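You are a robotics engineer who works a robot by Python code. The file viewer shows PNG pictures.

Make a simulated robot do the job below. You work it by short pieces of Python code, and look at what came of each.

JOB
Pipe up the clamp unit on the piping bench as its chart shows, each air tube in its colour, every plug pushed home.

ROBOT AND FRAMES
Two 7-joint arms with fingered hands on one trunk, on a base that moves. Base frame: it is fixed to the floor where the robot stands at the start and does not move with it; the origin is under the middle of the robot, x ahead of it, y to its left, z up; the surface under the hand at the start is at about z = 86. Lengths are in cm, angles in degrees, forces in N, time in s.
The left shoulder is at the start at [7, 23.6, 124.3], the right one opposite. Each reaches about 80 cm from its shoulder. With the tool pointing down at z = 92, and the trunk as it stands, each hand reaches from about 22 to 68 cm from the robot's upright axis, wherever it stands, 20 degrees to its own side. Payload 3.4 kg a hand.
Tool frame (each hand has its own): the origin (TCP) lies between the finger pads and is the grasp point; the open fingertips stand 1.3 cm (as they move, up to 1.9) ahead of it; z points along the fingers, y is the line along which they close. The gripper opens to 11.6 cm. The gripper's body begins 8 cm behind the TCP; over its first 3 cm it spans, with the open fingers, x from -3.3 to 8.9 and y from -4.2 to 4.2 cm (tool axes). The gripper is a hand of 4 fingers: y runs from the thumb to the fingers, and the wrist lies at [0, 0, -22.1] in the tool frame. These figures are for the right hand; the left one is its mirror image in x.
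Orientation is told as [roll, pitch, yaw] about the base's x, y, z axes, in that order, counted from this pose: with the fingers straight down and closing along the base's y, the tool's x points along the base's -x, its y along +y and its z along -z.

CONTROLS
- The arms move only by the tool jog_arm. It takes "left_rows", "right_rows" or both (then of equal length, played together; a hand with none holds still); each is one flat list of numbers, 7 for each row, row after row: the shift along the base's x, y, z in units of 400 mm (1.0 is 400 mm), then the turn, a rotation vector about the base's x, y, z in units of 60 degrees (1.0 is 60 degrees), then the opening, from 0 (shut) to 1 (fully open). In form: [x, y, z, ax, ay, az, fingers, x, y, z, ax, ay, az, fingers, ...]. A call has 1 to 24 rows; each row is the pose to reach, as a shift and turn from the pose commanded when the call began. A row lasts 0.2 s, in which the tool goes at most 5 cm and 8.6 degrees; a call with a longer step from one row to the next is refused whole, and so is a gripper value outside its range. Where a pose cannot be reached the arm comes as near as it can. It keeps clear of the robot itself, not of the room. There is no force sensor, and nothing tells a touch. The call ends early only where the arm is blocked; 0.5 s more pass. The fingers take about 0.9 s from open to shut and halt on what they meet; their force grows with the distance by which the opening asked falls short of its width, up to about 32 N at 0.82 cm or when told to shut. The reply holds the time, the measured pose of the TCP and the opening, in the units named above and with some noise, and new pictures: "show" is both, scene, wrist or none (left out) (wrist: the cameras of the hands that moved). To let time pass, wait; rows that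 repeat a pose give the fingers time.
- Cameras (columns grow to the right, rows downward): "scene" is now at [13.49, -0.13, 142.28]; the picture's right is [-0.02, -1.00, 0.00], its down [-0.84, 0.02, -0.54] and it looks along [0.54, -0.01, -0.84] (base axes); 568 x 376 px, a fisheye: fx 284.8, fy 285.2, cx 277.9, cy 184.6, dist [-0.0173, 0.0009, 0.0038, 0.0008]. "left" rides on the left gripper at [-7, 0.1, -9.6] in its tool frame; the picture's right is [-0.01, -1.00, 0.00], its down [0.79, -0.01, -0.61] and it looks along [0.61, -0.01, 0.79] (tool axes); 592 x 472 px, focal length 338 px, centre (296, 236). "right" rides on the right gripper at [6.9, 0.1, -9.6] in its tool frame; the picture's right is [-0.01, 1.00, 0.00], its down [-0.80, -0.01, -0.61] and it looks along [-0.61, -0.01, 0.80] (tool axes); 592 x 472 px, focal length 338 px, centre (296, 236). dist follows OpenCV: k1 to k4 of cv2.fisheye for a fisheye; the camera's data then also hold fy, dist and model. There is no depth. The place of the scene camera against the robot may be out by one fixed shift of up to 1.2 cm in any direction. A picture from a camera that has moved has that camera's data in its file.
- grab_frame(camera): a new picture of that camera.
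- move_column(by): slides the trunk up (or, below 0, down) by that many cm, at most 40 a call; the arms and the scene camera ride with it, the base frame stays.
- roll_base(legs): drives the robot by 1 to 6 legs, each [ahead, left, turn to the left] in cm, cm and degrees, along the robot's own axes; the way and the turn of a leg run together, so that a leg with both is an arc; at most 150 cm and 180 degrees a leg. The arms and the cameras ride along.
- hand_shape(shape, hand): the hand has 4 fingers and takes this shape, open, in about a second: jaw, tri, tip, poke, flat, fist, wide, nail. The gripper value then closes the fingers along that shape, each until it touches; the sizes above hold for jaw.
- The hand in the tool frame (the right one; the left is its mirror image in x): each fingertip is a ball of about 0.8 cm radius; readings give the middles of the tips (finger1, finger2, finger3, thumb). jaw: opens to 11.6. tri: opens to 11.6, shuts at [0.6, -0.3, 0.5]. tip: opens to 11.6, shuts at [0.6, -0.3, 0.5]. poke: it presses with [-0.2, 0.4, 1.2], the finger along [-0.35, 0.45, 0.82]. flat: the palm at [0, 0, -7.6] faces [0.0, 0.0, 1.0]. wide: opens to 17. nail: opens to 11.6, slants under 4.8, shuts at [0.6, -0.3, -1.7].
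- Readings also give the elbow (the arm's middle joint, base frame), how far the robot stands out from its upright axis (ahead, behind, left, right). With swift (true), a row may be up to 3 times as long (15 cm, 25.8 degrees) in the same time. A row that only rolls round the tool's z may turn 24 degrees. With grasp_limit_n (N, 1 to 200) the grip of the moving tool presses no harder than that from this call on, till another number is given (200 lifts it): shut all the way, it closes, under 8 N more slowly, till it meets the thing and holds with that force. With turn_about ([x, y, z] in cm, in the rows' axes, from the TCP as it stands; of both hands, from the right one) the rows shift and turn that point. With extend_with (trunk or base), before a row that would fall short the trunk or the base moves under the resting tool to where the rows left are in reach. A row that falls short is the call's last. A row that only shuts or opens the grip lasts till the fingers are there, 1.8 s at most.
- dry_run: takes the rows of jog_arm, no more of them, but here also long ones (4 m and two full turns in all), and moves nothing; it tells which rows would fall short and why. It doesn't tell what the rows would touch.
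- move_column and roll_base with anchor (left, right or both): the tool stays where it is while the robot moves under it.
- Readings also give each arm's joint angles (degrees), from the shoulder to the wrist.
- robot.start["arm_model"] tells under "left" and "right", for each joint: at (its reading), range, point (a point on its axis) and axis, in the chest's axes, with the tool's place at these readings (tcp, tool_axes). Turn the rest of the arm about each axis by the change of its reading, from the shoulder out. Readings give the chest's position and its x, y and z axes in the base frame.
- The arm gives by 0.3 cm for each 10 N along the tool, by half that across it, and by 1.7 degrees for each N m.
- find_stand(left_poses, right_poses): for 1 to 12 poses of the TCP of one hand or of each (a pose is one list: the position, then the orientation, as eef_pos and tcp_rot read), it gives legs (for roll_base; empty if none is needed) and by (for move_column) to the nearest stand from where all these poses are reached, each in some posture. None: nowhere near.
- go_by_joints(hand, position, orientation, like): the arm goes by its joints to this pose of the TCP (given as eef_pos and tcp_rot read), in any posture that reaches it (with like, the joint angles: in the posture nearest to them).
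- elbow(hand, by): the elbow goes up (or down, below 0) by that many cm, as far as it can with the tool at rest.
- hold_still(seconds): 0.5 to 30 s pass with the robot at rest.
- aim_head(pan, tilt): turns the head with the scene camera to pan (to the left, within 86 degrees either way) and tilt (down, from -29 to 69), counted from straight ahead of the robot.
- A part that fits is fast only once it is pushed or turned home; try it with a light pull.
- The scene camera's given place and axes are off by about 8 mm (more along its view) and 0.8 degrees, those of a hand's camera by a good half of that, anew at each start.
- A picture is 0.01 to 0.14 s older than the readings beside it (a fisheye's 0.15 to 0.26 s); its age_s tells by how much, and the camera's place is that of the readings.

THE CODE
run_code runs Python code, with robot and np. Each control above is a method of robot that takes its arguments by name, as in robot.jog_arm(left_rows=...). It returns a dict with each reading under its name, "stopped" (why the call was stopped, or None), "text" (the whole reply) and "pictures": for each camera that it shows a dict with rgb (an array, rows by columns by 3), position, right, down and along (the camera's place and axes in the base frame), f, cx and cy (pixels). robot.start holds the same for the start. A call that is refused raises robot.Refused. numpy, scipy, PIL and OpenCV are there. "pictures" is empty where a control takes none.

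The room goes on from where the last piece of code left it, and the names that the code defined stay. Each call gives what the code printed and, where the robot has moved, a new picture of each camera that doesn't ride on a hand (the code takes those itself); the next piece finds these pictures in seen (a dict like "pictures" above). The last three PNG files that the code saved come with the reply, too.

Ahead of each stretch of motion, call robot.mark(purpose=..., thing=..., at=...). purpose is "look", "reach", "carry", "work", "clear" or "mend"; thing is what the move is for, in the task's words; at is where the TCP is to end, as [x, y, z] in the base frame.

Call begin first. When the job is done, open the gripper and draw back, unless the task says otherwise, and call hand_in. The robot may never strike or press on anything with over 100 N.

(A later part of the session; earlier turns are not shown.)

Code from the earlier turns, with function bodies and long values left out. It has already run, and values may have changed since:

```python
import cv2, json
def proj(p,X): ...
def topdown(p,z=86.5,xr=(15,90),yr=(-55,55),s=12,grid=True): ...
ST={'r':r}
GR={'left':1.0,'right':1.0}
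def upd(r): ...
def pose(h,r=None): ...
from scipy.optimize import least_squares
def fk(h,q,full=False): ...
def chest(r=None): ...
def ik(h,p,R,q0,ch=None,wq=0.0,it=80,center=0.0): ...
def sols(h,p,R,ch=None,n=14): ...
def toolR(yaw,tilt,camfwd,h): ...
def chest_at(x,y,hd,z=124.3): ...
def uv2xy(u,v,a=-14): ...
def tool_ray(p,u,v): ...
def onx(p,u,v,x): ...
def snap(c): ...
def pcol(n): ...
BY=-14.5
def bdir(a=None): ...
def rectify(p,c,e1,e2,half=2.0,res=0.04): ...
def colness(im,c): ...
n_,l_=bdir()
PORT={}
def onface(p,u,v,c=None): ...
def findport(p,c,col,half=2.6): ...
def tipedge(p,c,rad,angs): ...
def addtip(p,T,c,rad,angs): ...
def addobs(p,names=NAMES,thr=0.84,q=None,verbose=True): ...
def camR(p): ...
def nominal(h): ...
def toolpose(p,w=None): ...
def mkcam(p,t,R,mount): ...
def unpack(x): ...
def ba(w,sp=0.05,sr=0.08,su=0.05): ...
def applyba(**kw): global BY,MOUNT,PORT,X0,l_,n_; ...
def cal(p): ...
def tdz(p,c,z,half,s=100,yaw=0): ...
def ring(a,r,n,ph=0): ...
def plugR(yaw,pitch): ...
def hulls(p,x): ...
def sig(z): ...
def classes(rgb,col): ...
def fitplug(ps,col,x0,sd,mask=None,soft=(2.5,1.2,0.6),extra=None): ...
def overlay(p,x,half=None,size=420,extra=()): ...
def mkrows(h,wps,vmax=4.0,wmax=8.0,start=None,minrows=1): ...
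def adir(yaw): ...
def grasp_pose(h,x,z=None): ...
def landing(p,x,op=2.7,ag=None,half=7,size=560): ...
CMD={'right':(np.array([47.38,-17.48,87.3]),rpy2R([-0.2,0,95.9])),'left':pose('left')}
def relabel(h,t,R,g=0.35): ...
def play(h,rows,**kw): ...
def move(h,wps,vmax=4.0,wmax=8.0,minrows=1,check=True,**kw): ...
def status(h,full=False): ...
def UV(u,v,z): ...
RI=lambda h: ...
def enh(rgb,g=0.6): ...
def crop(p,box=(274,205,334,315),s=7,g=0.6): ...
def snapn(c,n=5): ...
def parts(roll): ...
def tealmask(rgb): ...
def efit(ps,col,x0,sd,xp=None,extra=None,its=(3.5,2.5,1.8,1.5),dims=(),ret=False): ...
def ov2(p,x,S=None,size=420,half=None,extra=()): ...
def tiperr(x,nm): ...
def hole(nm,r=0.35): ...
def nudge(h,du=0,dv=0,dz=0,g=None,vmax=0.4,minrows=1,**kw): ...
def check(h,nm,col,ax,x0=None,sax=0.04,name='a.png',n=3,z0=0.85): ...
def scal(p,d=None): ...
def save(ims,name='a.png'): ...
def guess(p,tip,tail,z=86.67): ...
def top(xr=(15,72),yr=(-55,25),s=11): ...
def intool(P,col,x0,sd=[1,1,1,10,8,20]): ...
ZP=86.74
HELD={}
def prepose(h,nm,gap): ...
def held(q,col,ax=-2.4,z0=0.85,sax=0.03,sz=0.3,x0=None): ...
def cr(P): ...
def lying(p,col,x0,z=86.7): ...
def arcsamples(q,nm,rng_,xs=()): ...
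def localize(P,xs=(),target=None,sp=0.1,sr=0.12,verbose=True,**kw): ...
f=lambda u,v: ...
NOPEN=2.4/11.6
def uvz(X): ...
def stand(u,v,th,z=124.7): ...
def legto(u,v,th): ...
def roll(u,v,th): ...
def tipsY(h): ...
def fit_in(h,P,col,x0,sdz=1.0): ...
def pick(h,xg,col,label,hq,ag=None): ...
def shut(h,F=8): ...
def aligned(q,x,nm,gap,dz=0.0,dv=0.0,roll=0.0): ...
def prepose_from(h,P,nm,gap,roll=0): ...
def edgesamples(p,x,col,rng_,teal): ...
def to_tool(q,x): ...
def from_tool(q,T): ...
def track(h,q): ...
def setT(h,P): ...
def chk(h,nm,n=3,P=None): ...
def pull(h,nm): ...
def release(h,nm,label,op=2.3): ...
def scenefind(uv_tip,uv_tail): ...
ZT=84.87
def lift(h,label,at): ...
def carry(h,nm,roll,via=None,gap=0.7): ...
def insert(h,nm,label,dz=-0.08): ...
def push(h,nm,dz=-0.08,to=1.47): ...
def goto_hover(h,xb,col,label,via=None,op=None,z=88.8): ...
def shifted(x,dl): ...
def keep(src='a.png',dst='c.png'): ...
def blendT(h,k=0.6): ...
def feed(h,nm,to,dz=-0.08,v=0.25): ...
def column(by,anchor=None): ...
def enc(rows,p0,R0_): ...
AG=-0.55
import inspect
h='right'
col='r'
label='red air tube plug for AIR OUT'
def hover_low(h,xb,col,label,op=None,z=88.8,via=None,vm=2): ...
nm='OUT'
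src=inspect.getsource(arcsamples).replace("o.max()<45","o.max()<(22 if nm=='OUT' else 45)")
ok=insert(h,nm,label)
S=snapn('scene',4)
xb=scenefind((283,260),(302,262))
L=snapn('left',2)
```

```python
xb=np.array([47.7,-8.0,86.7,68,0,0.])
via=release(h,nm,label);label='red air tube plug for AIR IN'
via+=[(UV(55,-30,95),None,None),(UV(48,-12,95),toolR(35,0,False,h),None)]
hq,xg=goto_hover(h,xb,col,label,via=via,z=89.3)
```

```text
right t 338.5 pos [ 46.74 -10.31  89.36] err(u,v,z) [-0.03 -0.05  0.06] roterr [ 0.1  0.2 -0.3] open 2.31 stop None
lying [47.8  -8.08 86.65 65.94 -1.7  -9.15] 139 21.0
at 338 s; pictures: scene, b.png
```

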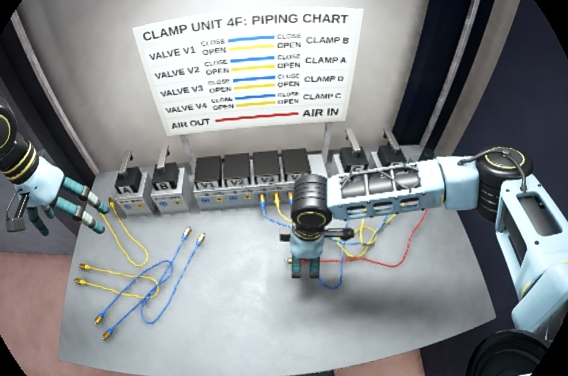

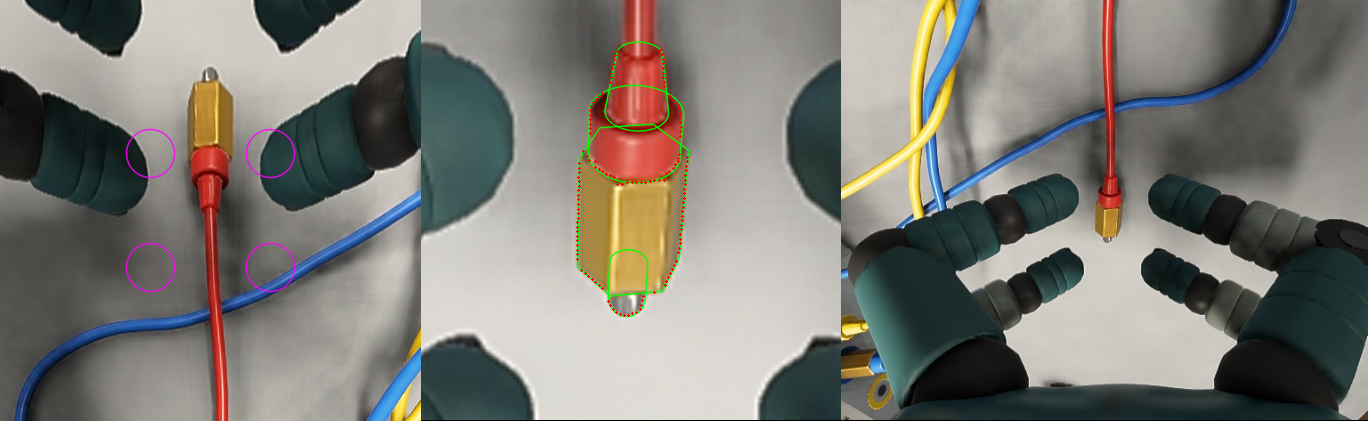

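```python
def pick2(h,xg,col,label,hq,off=(0,0),ag=None):
    """as pick, but comes down offset by off=(ahead,left) and slides in at nail height"""
    relabel(h,*hq['tcp'],0.7);sg=1 if h=='right' else -1
    p,R=grasp_pose(h,xg,ZT)
    if ag is not None: p=p+adir(xg[3])*(ag-AG)
    o=adir(xg[3])*off[0]+adir(xg[3]+90)*off[1]
    robot.mark(purpose="reach",thing=label,at=p.tolist())
    c=CMD[h][0];move(h,[(np.r_[(p+o)[:2],max(c[2]-1.6,ZT+1.9)],R,None),(p+o+[0,0,0.5],R,None),(p+[0,0,0.3],R,None),(p,R,None)],vmax=[1.4,1.0,0.5,0.4],wmax=5);status(h)
    G0=snap(h);x0,l0,i0=fit_in(h,G0,col,np.r_[xg[:2],ZP,xg[3],0,xg[5]],0.15)
    print('  landed: plug in tool',l0,'roll',round(x0[5]),'tips',np.round(tipsY(h),2))
    HELD[h]=dict(col=col,G0=G0,x0=x0,l0=l0,sg=sg);save([G0['rgb']],'c.png')
    if l0[2]>-1.42 or abs(l0[1])>0.4: print('  NOT closing');return False
    return shut(h)
nm='IN'
if pick2(h,xg,col,label,hq,off=(0.7,0)): d=lift(h,label,PORT[nm]-n_*3.3);save([HELD[h]['G0']['rgb'],HELD[h]['G2']['rgb']],'c.png')
```

```text
right t 340.3 pos [ 46.75 -10.15  85.08] err(u,v,z) [-0.1   0.15  0.21] roterr [-0.  -0.3  0.1] open 2.39 stop None
  landed: plug in tool [-2.31 -0.03 -1.57] roll -8 tips [ 1.97  1.9  -1.84]
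  shut: plug in tool [-2.27  0.03 -1.71] roll -11 tips [ 1.32  0.8  -1.82] open 0.44
held: tool [-2.29  0.05 -1.67] dyaw -2.6 dpitch -2.9 roll -11 n 108 cost 21.3
  lifted: tips [ 1.32  0.8  -1.82] d 0.14
at 343 s; pictures: scene, a.png, c.png
```

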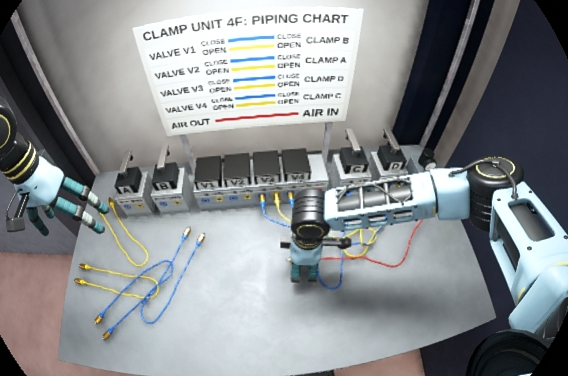

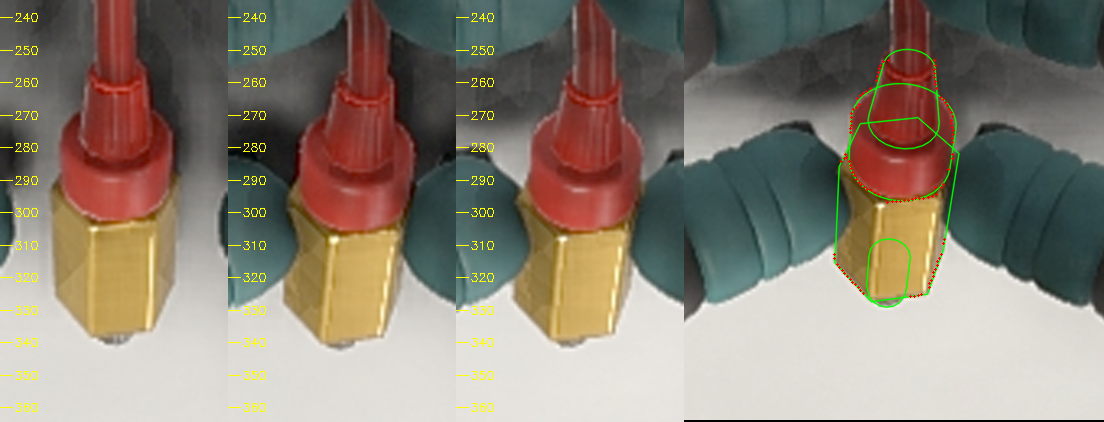

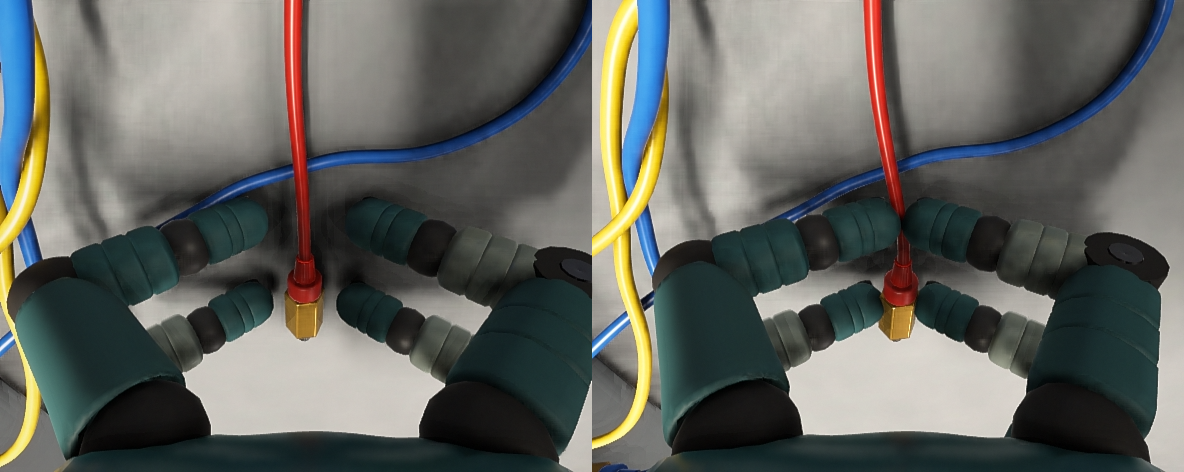

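```python
print(uvz(CMD[h][0]))
carry(h,nm,8,via=[(UV(48,0,93.2),toolR(40,0,False,h),None),(UV(52,-3.5,93.2),toolR(0,0,False,h),None)])
save([cv2.resize(HELD[h]['P']['rgb'],None,fx=1.5,fy=1.5)],'b.png')
```

```text
[47.89  1.91 86.07]
right t 347.3 pos [ 56.74 -19.3   89.31] err(u,v,z) [ 0.04 -0.06  0.03] roterr [-0.2 -0.1  0.1] open 0.33 stop None
  in hand [-2.29  0.04 -1.72] moved [-0.   -0.01 -0.05] yaw -2.5 pitch -3.2 (was -2.6 -2.9) droll -0 n 105 cost 25.9
loc {'IN': 54} shift uvz [ 0.09  0.01 -0.04] rms 0.23
  tip-port u,v,z,yaw,pitch [-0.64 -0.06  0.04  0.17 -0.22] rigid [-0.64 -0.04 -0.  ]  true-cmd [ 0.06 -0.06  0.02]
at 347 s; pictures: scene, a.png, b.png
```

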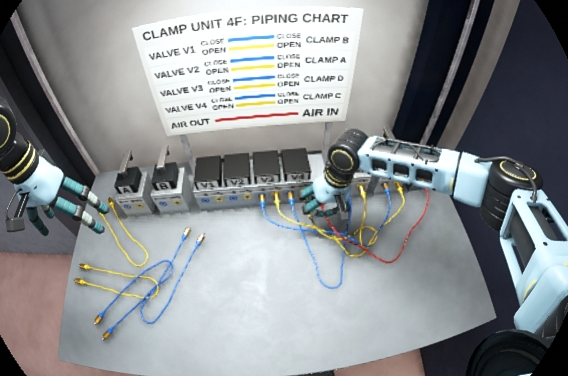

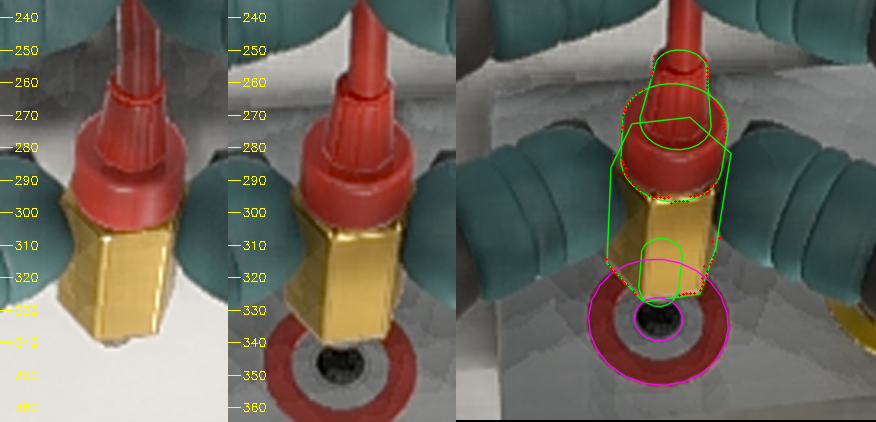

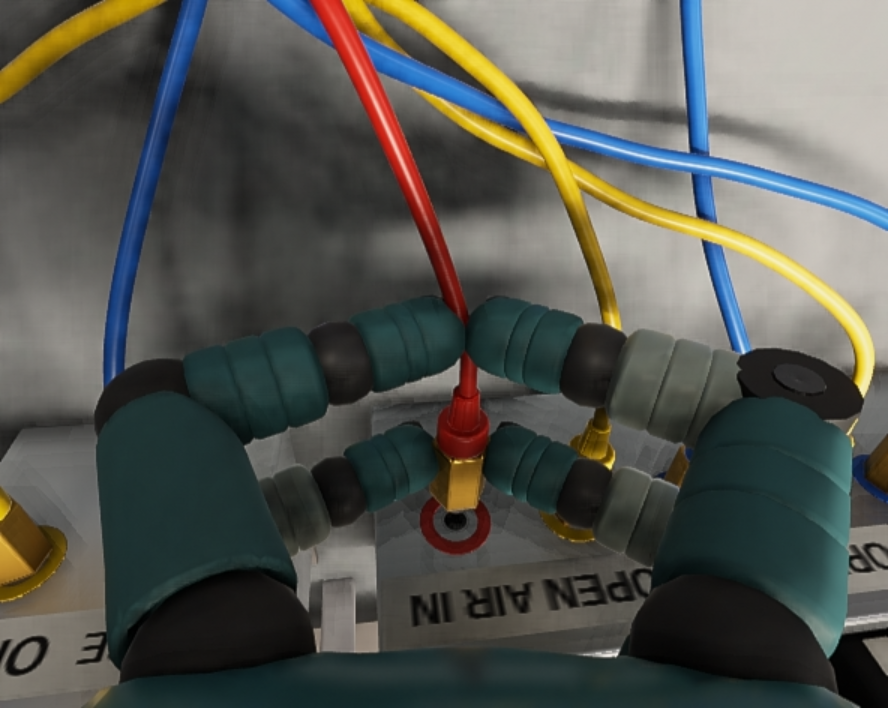

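```python
ok=insert(h,nm,label);print(ok)
```

```text
right t 348.5 pos [ 57.65 -19.43  89.23] err(u,v,z) [-0.04 -0.02  0.06] roterr [-0.2  0.   0.2] open 0.33 stop None
  in hand [-2.29  0.03 -1.72] moved [-0.   -0.01 -0.01] yaw -2.8 pitch -3.6 (was -2.5 -3.1) droll -0 n 107 cost 21.4
loc {'IN': 37} shift uvz [ 0.04  0.01 -0.02] rms 0.2
  tip-port u,v,z,yaw,pitch [ 0.22  0.02 -0.09 -0.03 -0.57] rigid [ 0.22  0.04 -0.09]  true-cmd [-0.06 -0.03  0.02]
right t 350.4 pos [ 58.62 -19.59  89.13] err(u,v,z) [-0.28  0.09 -0.04] roterr [-0.3 -0.2  0.3] open 0.33 stop None
  in hand [-2.29  0.04 -1.68] moved [ 0.   -0.    0.02] yaw -2.8 pitch -3.0 (was -2.5 -3.1) droll 1 n 107 cost 21.8
no ports
  tip-port u,v,z,yaw,pitch [ 1.19  0.06 -0.09  0.02  0.23] rigid [ 1.19  0.07 -0.07]  true-cmd [-0.31  0.01  0.02]
  in hand [-2.29  0.03 -1.75] moved [-0.   -0.01 -0.04] yaw -2.6 pitch -4.0 (was -2.5 -3.1) droll 2 n 104 cost 21.2
no ports
  tip-port u,v,z,yaw,pitch [ 1.08  0.02 -0.1   0.21 -1.04] rigid [ 1.08  0.03 -0.11]  true-cmd [ 0.14 -0.02  0.  ]
  pull test True
True
at 352 s; pictures: scene, a.png
```

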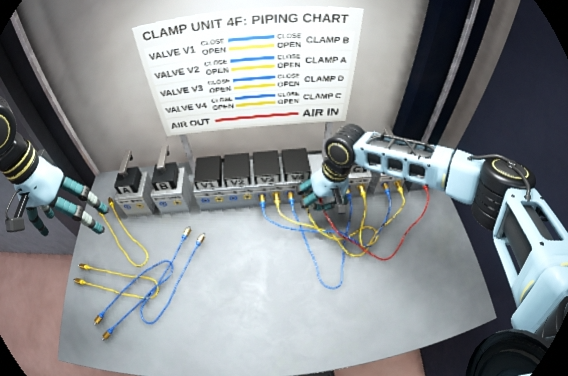

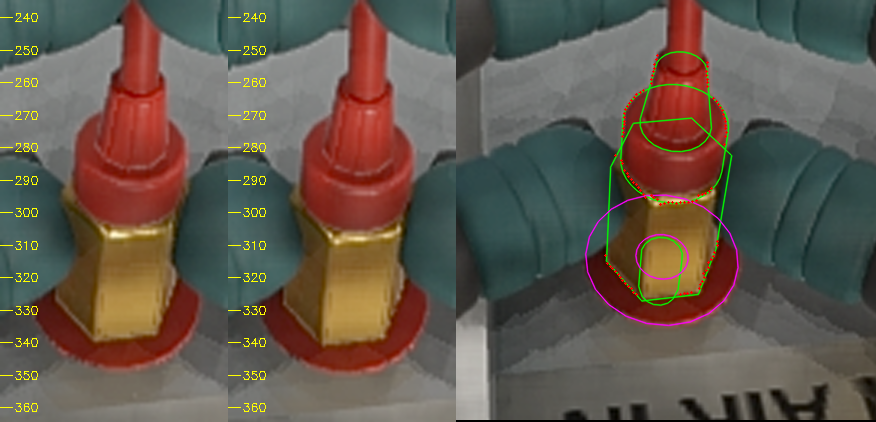

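```python
L=snapn('left',3);lq=cal(L)
def topuv(p,z=86.5,ur=(22,78),vr=(5,70),s=16):
    us=np.arange(ur[1],ur[0],-1/s);vs=np.arange(vr[1],vr[0],-1/s);U,V=np.meshgrid(us,vs,indexing='ij')
    X=U.reshape(-1,1)*n_+V.reshape(-1,1)*l_+[0,0,z];uv=proj(p,X).reshape(*U.shape,2).astype(np.float32)
    im=cv2.remap(p['rgb'],uv[...,0],uv[...,1],cv2.INTER_CUBIC)
    for u in range(int(np.ceil(ur[0]/5)*5),int(ur[1])+1,5):
        r=int((ur[1]-u)*s);cv2.putText(im,str(u),(2,r+4),0,0.45,(255,0,255),1)
        for v in range(int(np.ceil(vr[0]/5)*5),int(vr[1])+1,5): cv2.drawMarker(im,(int((vr[1]-v)*s),r),(255,0,255),0,6,1)
    for v in range(int(np.ceil(vr[0]/5)*5),int(vr[1])+1,5): cv2.putText(im,str(v),(int((vr[1]-v)*s)-8,12),0,0.45,(255,0,255),1)
    return im
print(UV(10,20,0),10*n_+20*l_)
save([topuv(lq)],'a.png');save([topuv(scal(snapn('scene',4)))],'b.png')
poses={'BL1L':(56.5,31.4,84.9,-25),'Bc':(61.4,36.2,89.4,0),'V2o':(61.4,13.7,89.4,0),'Ac':(61.4,47.2,89.4,0),'Y3drag':(52,42,84.9,35),'Y3end':(38,32,87,35),'Y3L':(56,52,84.9,35),'BL2a':(35.8,53,84.9,145),'BL2b':(32,50,84.9,145),'Y1a':(48.6,59,84.9,80),'Y1b':(43.9,59.4,84.9,80),'mid':(45,25,93,0)}
q0=ST['r']['right_joint angles']
for st in [(11,35,30),(8,35,30),(8,38,20),(6,40,25),(5,42,15)]:
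  for z in (131.4,125):
    out=[]
    for k,(u,v,zz,yw) in poses.items():
        q,err,el,mg=ik('right',UV(u,v,zz),toolR(BY+yw,0,False,'right'),q0,ch=stand(*st,z),center=0.3,it=120)
        out.append('%s %.1f/%d'%(k,err,mg))
    print(st,z,' '.join(out))
```

```text
[14.75 16.8   0.  ] [14.75 16.8   0.  ]
(11, 35, 30) 131.4 BL1L 0.0/38 Bc 0.0/40 V2o 0.0/35 Ac 0.0/39 Y3drag 0.0/40 Y3end 0.0/10 Y3L 0.0/40 BL2a 0.0/34 BL2b 0.0/34 Y1a 0.0/27 Y1b 0.0/26 mid 0.0/1
(11, 35, 30) 125 BL1L 0.0/28 Bc 0.0/36 V2o 0.0/28 Ac 0.0/36 Y3drag 0.0/34 Y3end 0.4/0 Y3L 0.0/37 BL2a 0.0/34 BL2b 0.0/31 Y1a 0.0/31 Y1b 0.0/29 mid 5.0/0
(8, 35, 30) 131.4 BL1L 0.0/44 Bc 0.0/41 V2o 0.0/42 Ac 0.0/39 Y3drag 0.0/41 Y3end 0.0/12 Y3L 0.0/40 BL2a 0.0/36 BL2b 0.0/35 Y1a 0.0/27 Y1b 0.0/26 mid 0.0/6
(8, 35, 30) 125 BL1L 0.0/34 Bc 0.0/37 V2o 0.0/35 Ac 0.0/36 Y3drag 0.0/37 Y3end 0.0/2 Y3L 0.0/37 BL2a 0.0/36 BL2b 0.0/32 Y1a 0.0/31 Y1b 0.0/30 mid 0.9/0
(8, 38, 20) 131.4 BL1L 0.0/43 Bc 0.0/40 V2o 0.0/48 Ac 0.0/38 Y3drag 0.0/40 Y3end 0.0/15 Y3L 0.0/30 BL2a 0.0/30 BL2b 0.0/34 Y1a 0.0/17 Y1b 0.0/18 mid 0.0/11
(8, 38, 20) 125 BL1L 0.0/39 Bc 0.0/36 V2o 0.0/41 Ac 0.0/35 Y3drag 0.0/37 Y3end 0.0/6 Y3L 0.0/35 BL2a 0.0/31 BL2b 0.0/33 Y1a 0.0/22 Y1b 0.0/22 mid 0.0/4
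(6, 40, 25) 131.4 BL1L 0.0/46 Bc 0.0/41 V2o 0.0/52 Ac 0.0/39 Y3drag 0.0/42 Y3end 0.0/13 Y3L 0.0/41 BL2a 0.0/40 BL2b 0.0/36 Y1a 0.0/30 Y1b 0.0/30 mid 0.0/10
(6, 40, 25) 125 BL1L 0.0/39 Bc 0.0/37 V2o 0.0/45 Ac 0.0/36 Y3drag 0.0/38 Y3end 0.0/2 Y3L 0.0/37 BL2a 0.0/36 BL2b 0.0/27 Y1a 0.0/34 Y1b 0.0/34 mid 0.0/3
(5, 42, 15) 131.4 BL1L 0.0/43 Bc 0.0/40 V2o 0.0/45 Ac 0.0/34 Y3drag 0.0/41 Y3end 0.0/19 Y3L 0.0/26 BL2a 0.0/33 BL2b 0.0/38 Y1a 0.0/17 Y1b 0.0/20 mid 0.0/19
(5, 42, 15) 125 BL1L 0.0/39 Bc 0.0/36 V2o 0.0/39 Ac 0.0/35 Y3drag 0.0/37 Y3end 0.0/10 Y3L 0.0/32 BL2a 0.0/35 BL2b 0.0/31 Y1a 0.0/22 Y1b 0.0/23 mid 0.0/13
at 352 s; pictures: a.png, b.png
```

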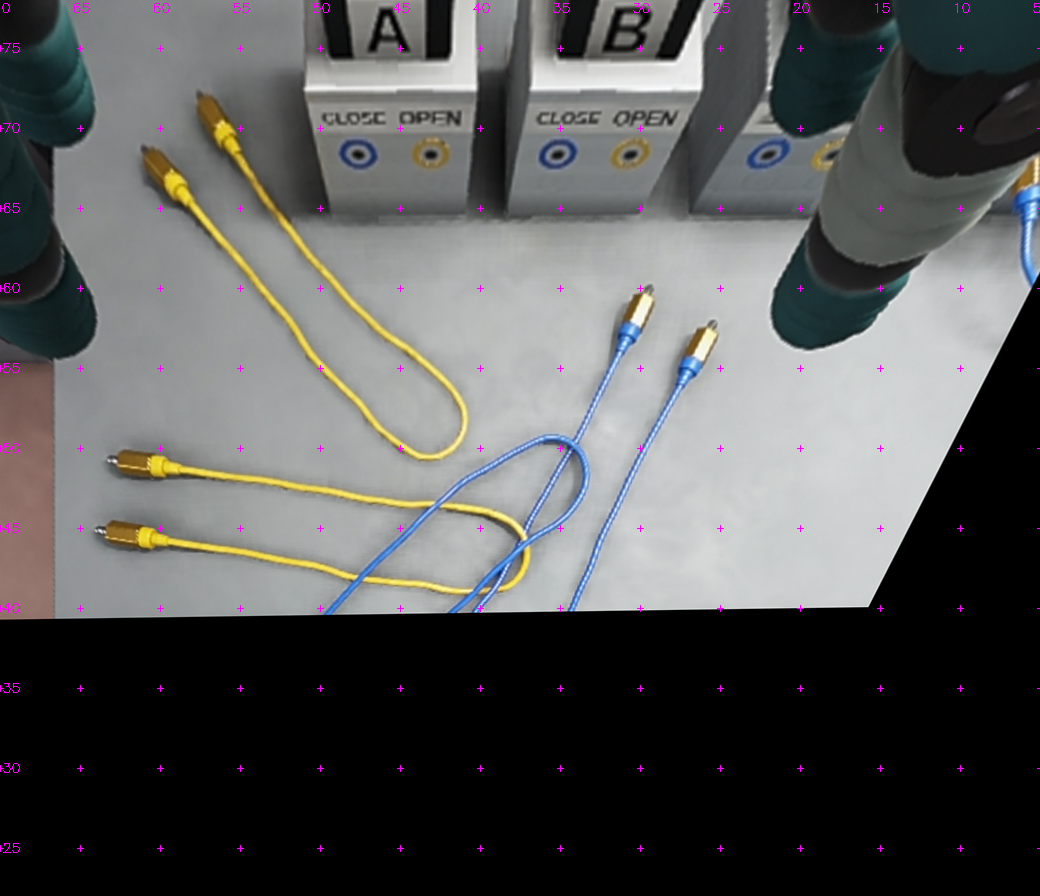

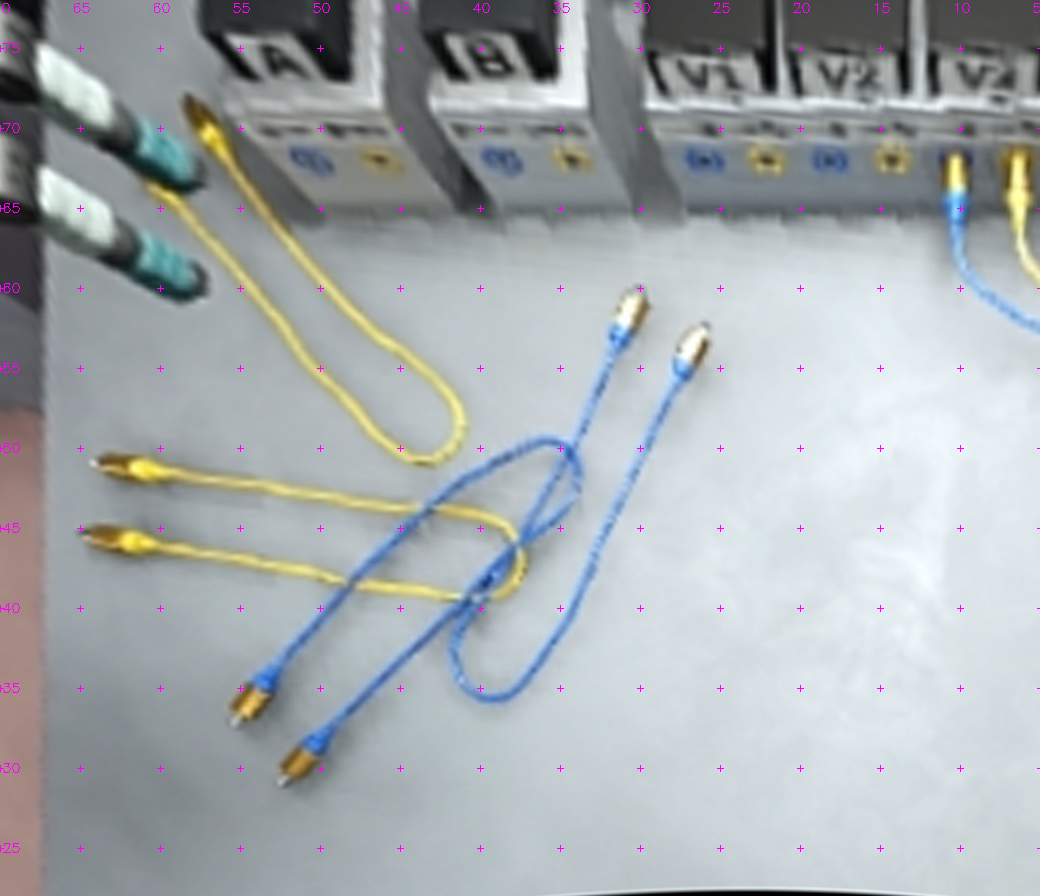

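```python
wp=release(h,nm,label)
move(h,wp+[(UV(54.5,-6.7,96),toolR(BY+25,0,False,h),1.6/11.6)],vmax=[1.3,3.5]);status(h)
label='yellow air tube for V2 OPEN / clamp A OPEN'
robot.mark(purpose="reach",thing=label,at=UV(54.2,42.6,ZT).tolist())
roll(4.5,42,21);status(h,True);print(uvz(pose(h)[0]))
H=snapn(h,2);hq=cal(H);save([topuv(hq,86.3,(35,75),(20,66),18)],'a.png');save([H['rgb']],'b.png')
```

```text
right t 356.1 pos [ 50.96 -20.21  96.06] err(u,v,z) [-0.08  0.1   0.06] roterr [-0.1 -0.4 -0.1] open 1.57 stop None
base [ 4.87 41.93] 20.6 stopped None chest z 131.43
right t 358.9 pos [62.96 27.76 95.99] err(u,v,z) [-0.03  0.05 -0.1 ] roterr [-0.  -0.2 -0.1] open 1.6 stop None
  tips [[1.93, 1.64, -1.72], [-1.87, 1.61, -1.66], [-1.92, -1.5, -1.63], [1.87, -1.6, -1.75]] q [76.2, 43.6, -96.0, 99.8, 76.8, -76.5, -55.8]
[53.84 42.85 95.99]
at 359 s; pictures: scene, a.png, b.png
```

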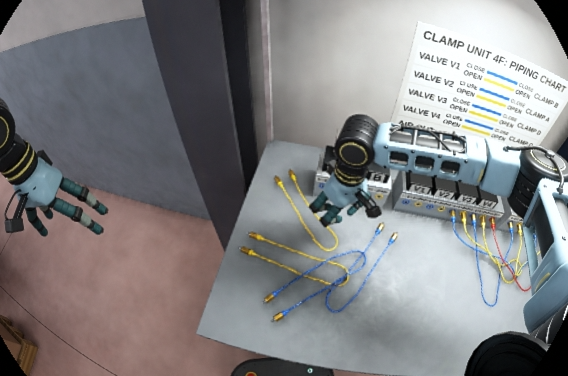

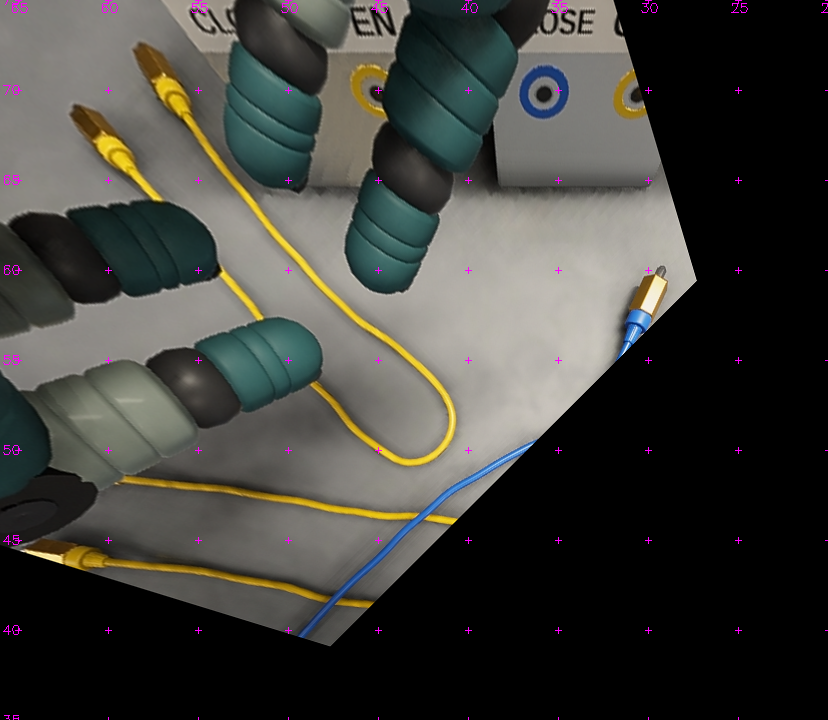

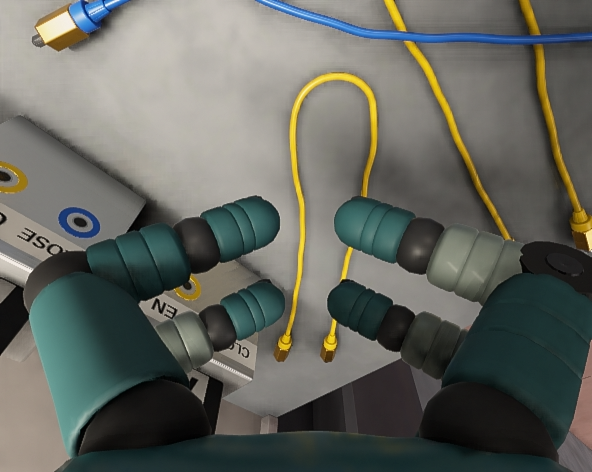

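```python
relabel(h,*hq['tcp'],0.7)
p=UV(54.85,43.05,ZT+0.05);R=toolR(BY+48,0,False,h)
move(h,[(p+[0,0,3],R,None),(p+[0,0,0.7],R,None),(p,R,None)],vmax=[3,1.2,0.5]);status(h)
G0=snap(h)
upd(robot.jog_arm(right_rows=[0,0,0,0,0,0,0]*5,grasp_limit_n=6));GR[h]=0;print(tipsY(h))
G1=snap(h)
robot.mark(purpose="carry",thing=label,at=UV(40.5,34.5,86.8).tolist())
nudge(h,dz=1.3,vmax=0.5);G2=snap(h);print(tipsY(h))
save([crop(G,(230,130,380,380),2.6) for G in (G0,G1,G2)],'a.png')
```

```text
right t 360.8 pos [63.92 27.66 85.09] err(u,v,z) [-0.05 -0.06  0.17] roterr [-0.  -0.1 -0.1] open 1.63 stop None
(np.float64(0.595), np.float64(0.5800000000000001), np.float64(-1.565))
(np.float64(0.595), np.float64(0.5800000000000001), np.float64(-1.565))
at 364 s; pictures: scene, a.png
```

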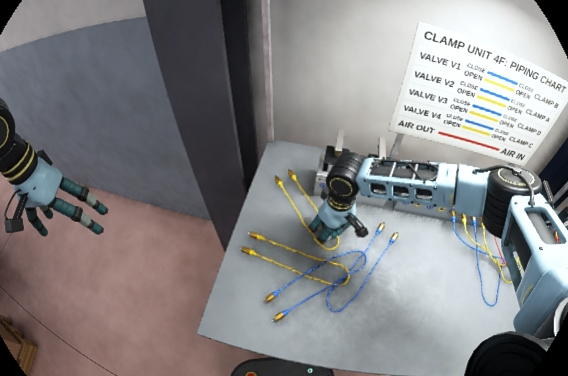

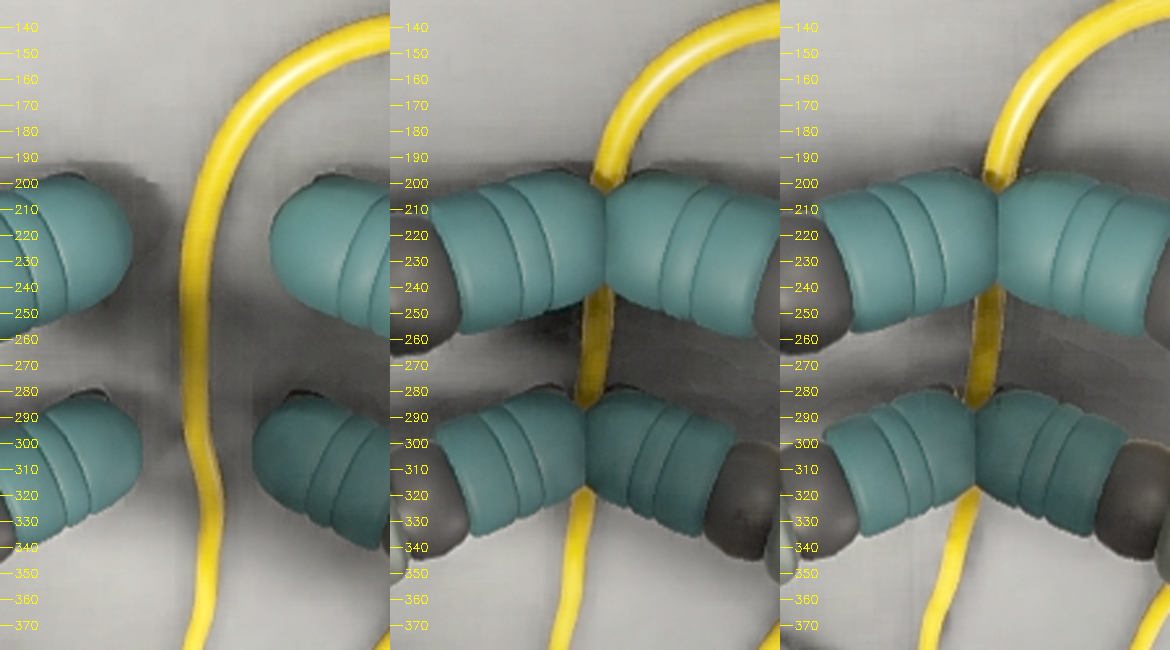

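```python
move(h,[(UV(52.5,41.5,87.3),toolR(BY+42,0,False,h),None),(UV(41,35,87.3),toolR(BY+30,0,False,h),None)],vmax=[1.2,1.8]);status(h)
H=snapn(h,2);hq=cal(H);save([topuv(hq,86.6,(35,75),(20,66),18)],'a.png');save([H['rgb']],'b.png')
save([topuv(scal(snapn('scene',4)))],'c.png')
```

```text
right t 366.6 pos [48.59 23.31 87.29] err(u,v,z) [ 0.07 -0.11 -0.01] roterr [-0.1 -0.1 -0.2] open 0.03 stop None
at 367 s; pictures: scene, a.png, b.png, c.png
```

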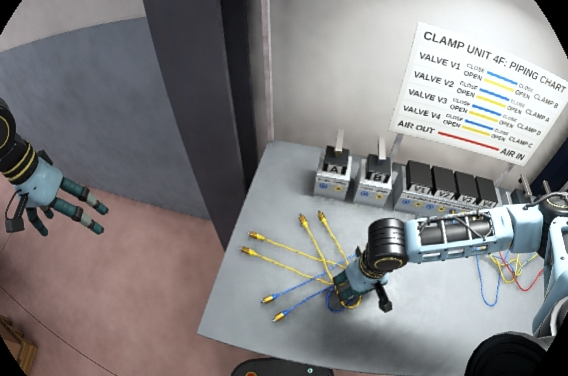

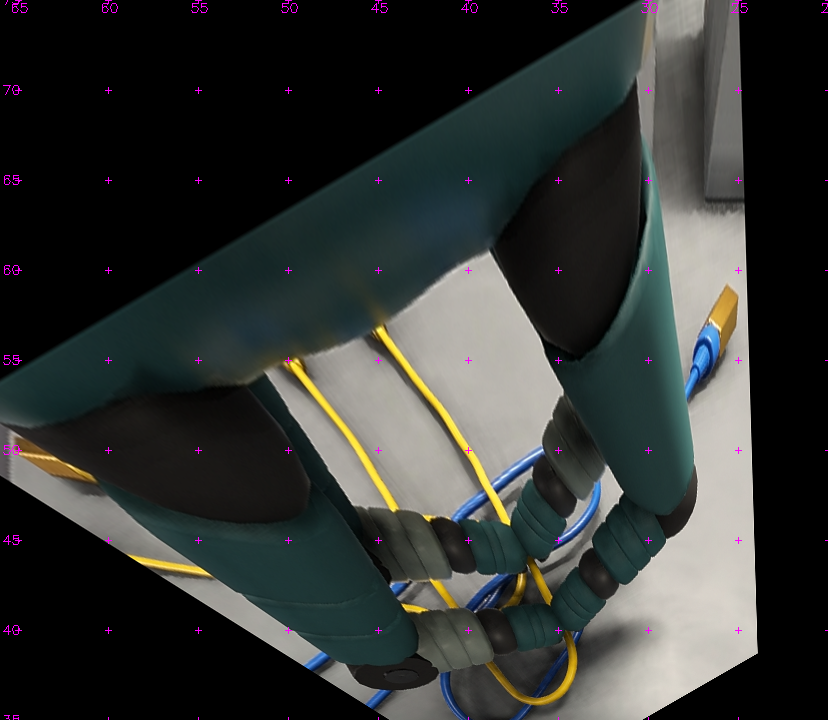

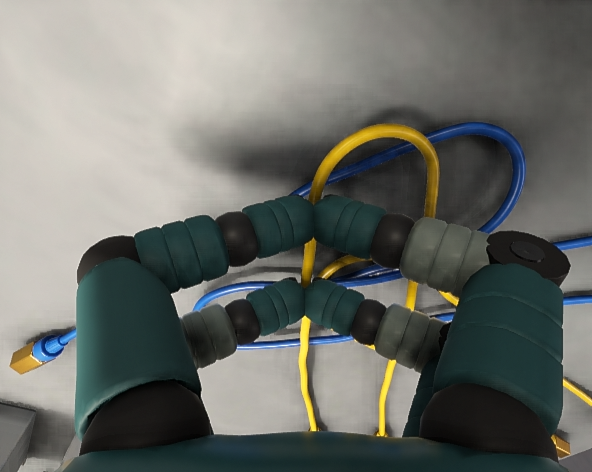

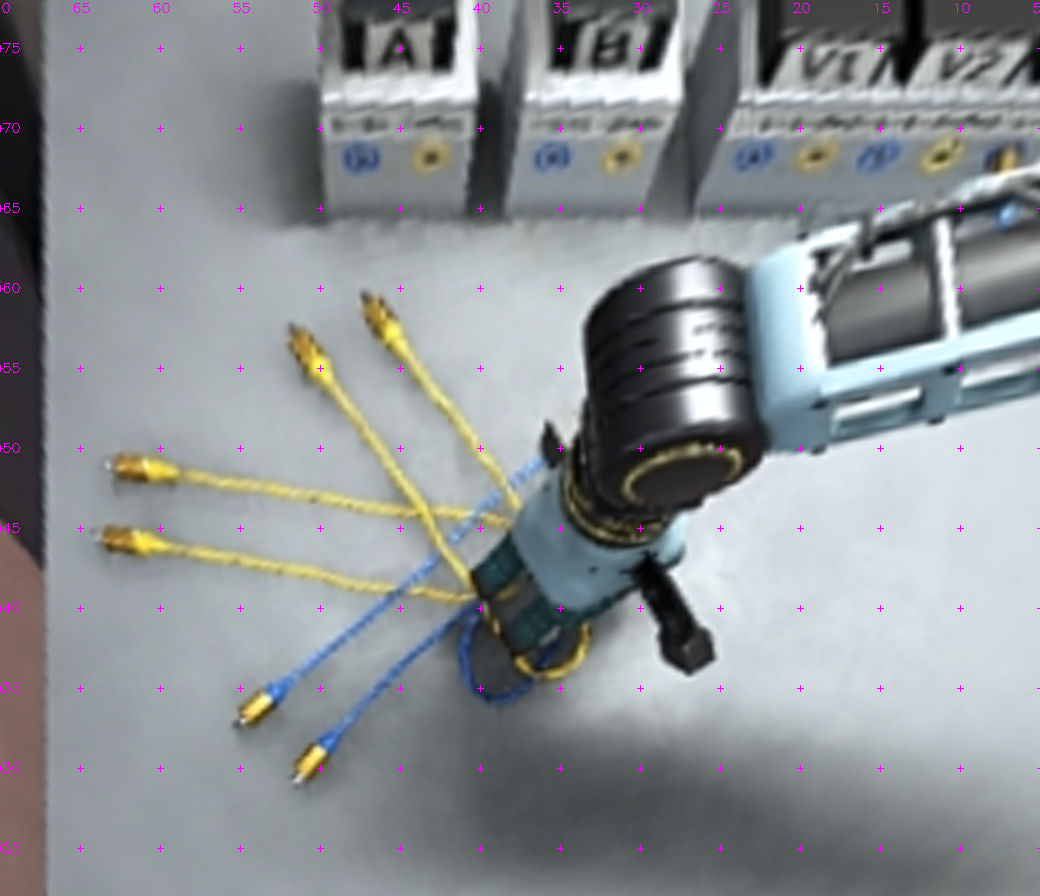

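```python
robot.mark(purpose="clear",thing=label,at=UV(41,35,90).tolist())
c=CMD[h][0];move(h,[(np.r_[c[:2],86.2],None,None)],vmax=0.6,check=False)
move(h,[(CMD[h][0],None,NOPEN)],minrows=3,check=False)
col='b';nm='Bc';label='blue air tube plug for clamp B CLOSE'
xb=np.r_[UV(58.7,30.2,86.7),BY-24,0,0]
hq,xg=goto_hover(h,xb,col,label,via=[(np.r_[c[:2],89],None,None),(UV(48,33,91.5),toolR(BY+5,0,False,h),None)])
```

```text
right t 372.1 pos [62.48 15.85 88.54] err(u,v,z) [-0.06  0.01 -0.26] roterr [-0.3  0.1 -0.1] open 2.4 stop None
lying [ 63.96  14.55  86.69 -39.14  -1.16  12.42] 150 15.6
at 372 s; pictures: scene, b.png
```

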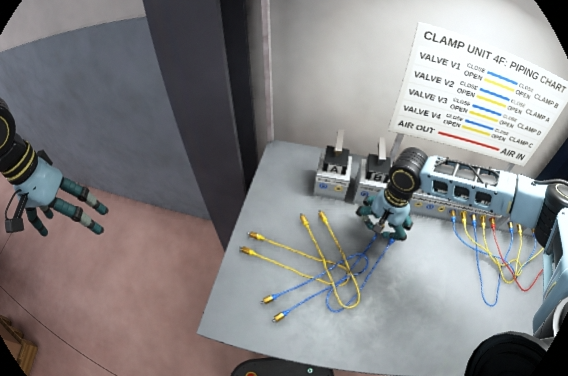

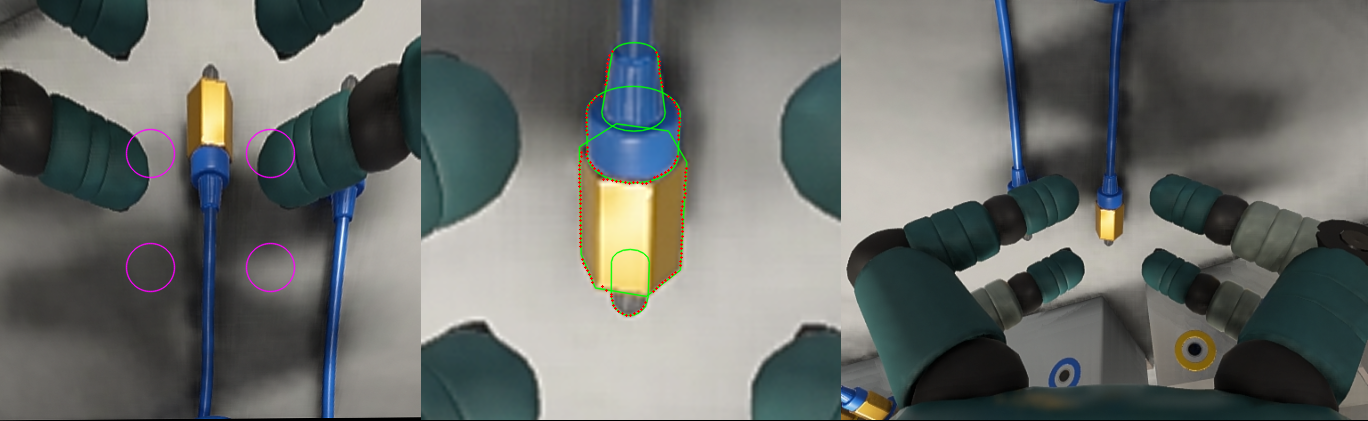

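```python
d=9
if pick(h,xg,col,label,hq): d=lift(h,label,PORT[nm]-n_*3.3)
if d<0.33:
    import shutil;shutil.copy('a.png','c.png')
    Hd=HELD[h];q=cal(Hd['G2']);p,R=aligned(q,from_tool(q,Hd['T']),nm,0.7,dz=-0.03,roll=0);c=CMD[h][0]
    move(h,[(c+[0,0,2.2],None,None),(p-n_*3.2+[0,0,0.2],R,None),(p-n_*1.5,None,None),(p,None,None)],vmax=[2,2.5,2,1.0],grasp_limit_n=14);status(h);Hd.pop('P',None);chk(h,nm)
    save([cv2.resize(HELD[h]['P']['rgb'],None,fx=1.5,fy=1.5)],'b.png')
```

```text
right t 373.6 pos [62.08 15.98 85.02] err(u,v,z) [ 0.05 -0.11  0.15] roterr [ 0.2 -0.  -0.1] open 2.42 stop None
  landed: plug in tool [-2.4  -0.03 -1.57] roll 10 tips [ 2.05  2.01 -1.81]
  shut: plug in tool [-2.33 -0.03 -1.69] roll 10 tips [ 1.28  0.7  -1.77] open 0.28
held: tool [-2.37 -0.02 -1.68] dyaw -0.9 dpitch -1.2 roll 9 n 112 cost 20.6
  lifted: tips [ 1.28  0.65 -1.77] d 0.09
right t 378.6 pos [66.9  19.68 89.31] err(u,v,z) [ 0.09 -0.15 -0.03] roterr [ 0.2 -0.1 -0. ] open 0.17 stop None
  in hand [-2.37 -0.03 -1.71] moved [-0.   -0.01 -0.03] yaw -0.7 pitch -2.0 (was -1.0 -1.2) droll 6 n 100 cost 21.7
loc {'Ac': 28, 'Bc': 57, 'Bo': 20, 'V1c': 80} shift uvz [-0.04  0.1   0.01] rms 0.51
  tip-port u,v,z,yaw,pitch [-0.67 -0.06  0.01  0.12 -0.72] rigid [-0.68 -0.06  0.01]  true-cmd [ 0.03 -0.04  0.03]
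at 380 s; pictures: scene, c.png, a.png, b.png
```

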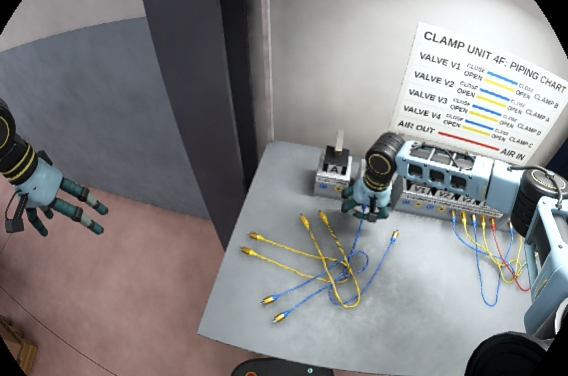

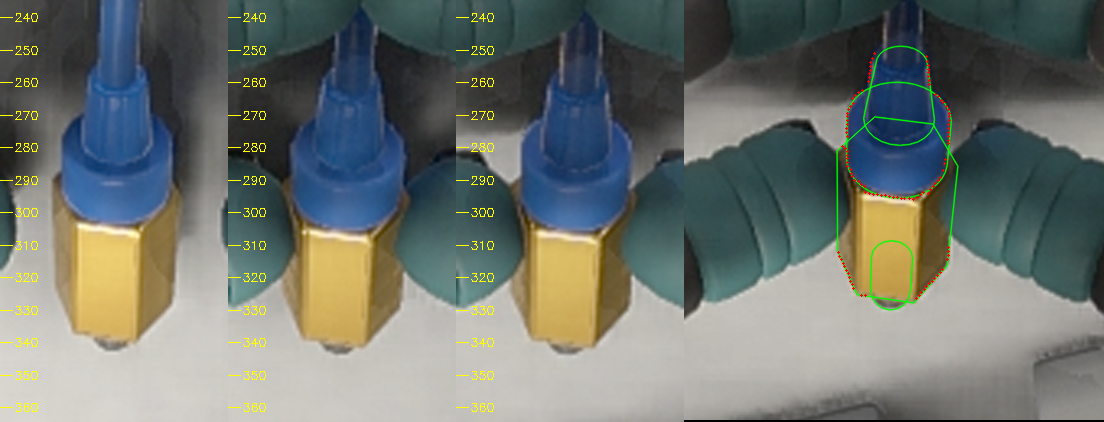

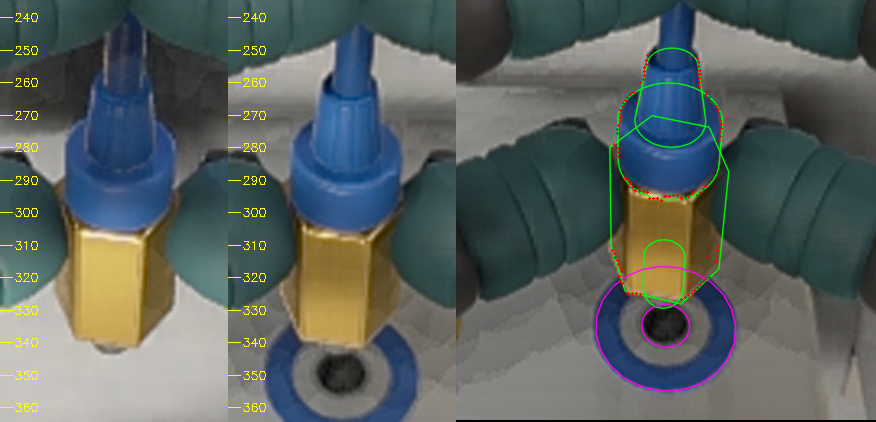

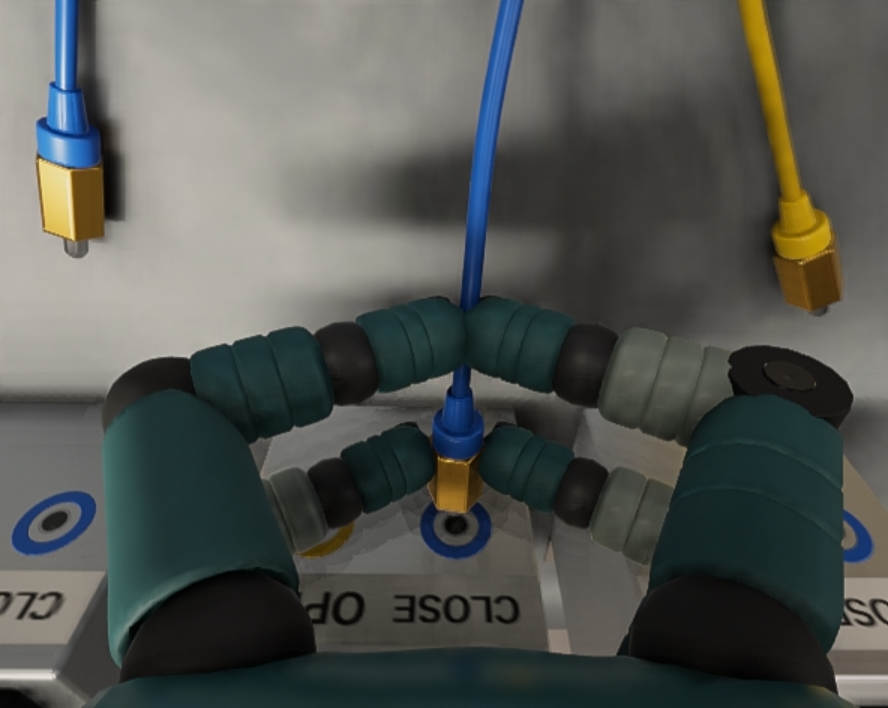

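```python
def portres(q,nms,xs=()):
    out={}
    for k in nms:
        S=arcsamples(q,k,2.0,xs)
        if len(S)<14: continue
        X=np.array([s[0] for s in S]);N=np.array([s[1] for s in S]);E=np.array([s[2] for s in S])
        f=lambda d:((proj(q,X+l_*d[0]+[0,0,d[1]])-E)*N).sum(1)
        so=least_squares(f,[0,0],loss='soft_l1',f_scale=0.5);out[k]=so.x;print(k,len(S),so.x.round(3),'rms %.2f'%np.sqrt(np.mean(f(so.x)**2)))
    return out
o=portres(Hd['q'],['Ac','Bc','Bo','V1c'],[Hd['x']])
```

```text
Ac 28 [ 0.04 -0.01] rms 0.27
Bc 57 [-0.01  0.  ] rms 0.34
Bo 20 [-0.02  0.  ] rms 0.45
V1c 80 [ 0.02 -0.01] rms 0.36
at 380 s; pictures: none, as the robot has not moved
```

```python
ok=insert(h,nm,label);print(ok)
```

```text
right t 381.9 pos [67.81 19.53 89.24] err(u,v,z) [-0.03 -0.12  0.02] roterr [ 0.3 -0.3 -0. ] open 0.17 stop None
  in hand [-2.36 -0.05 -1.71] moved [ 0.   -0.02 -0.01] yaw -1.2 pitch -2.1 (was -0.8 -1.7) droll -0 n 100 cost 18.0
loc {'Ac': 33, 'Bc': 36, 'V1c': 59} shift uvz [-0.    0.04 -0.01] rms 0.57
  tip-port u,v,z,yaw,pitch [ 0.29 -0.02 -0.07 -0.35 -0.36] rigid [ 0.29  0.01 -0.07]  true-cmd [-0.03 -0.03  0.04]
right t 384.1 pos [68.68 19.27 89.21] err(u,v,z) [-0.29 -0.17 -0.  ] roterr [ 0.1 -0.3 -0. ] open 0.17 stop None
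  in hand [-2.36 -0.05 -1.64] moved [ 0.   -0.02  0.05] yaw -1.3 pitch -2.6 (was -0.8 -1.7) droll 0 n 102 cost 20.1
loc {'Ac': 26, 'V1c': 46} shift uvz [-0.02  0.03 -0.  ] rms 0.27
  tip-port u,v,z,yaw,pitch [ 1.18 -0.09 -0.12 -0.26 -0.7 ] rigid [ 1.18 -0.05 -0.04]  true-cmd [-0.3  -0.12  0.07]
  in hand [-2.37 -0.05 -1.71] moved [ 0.   -0.02 -0.02] yaw -1.1 pitch -2.7 (was -0.8 -1.7) droll -1 n 94 cost 17.5
loc {'Ac': 27, 'Bc': 14, 'V1c': 46} shift uvz [-0.04  0.04  0.04] rms 0.4
  tip-port u,v,z,yaw,pitch [ 1.08 -0.04 -0.06 -0.23 -0.87] rigid [ 1.08 -0.01 -0.04]  true-cmd [ 0.16 -0.07  0.07]
  pull test True
True
at 385 s; pictures: scene, a.png
```

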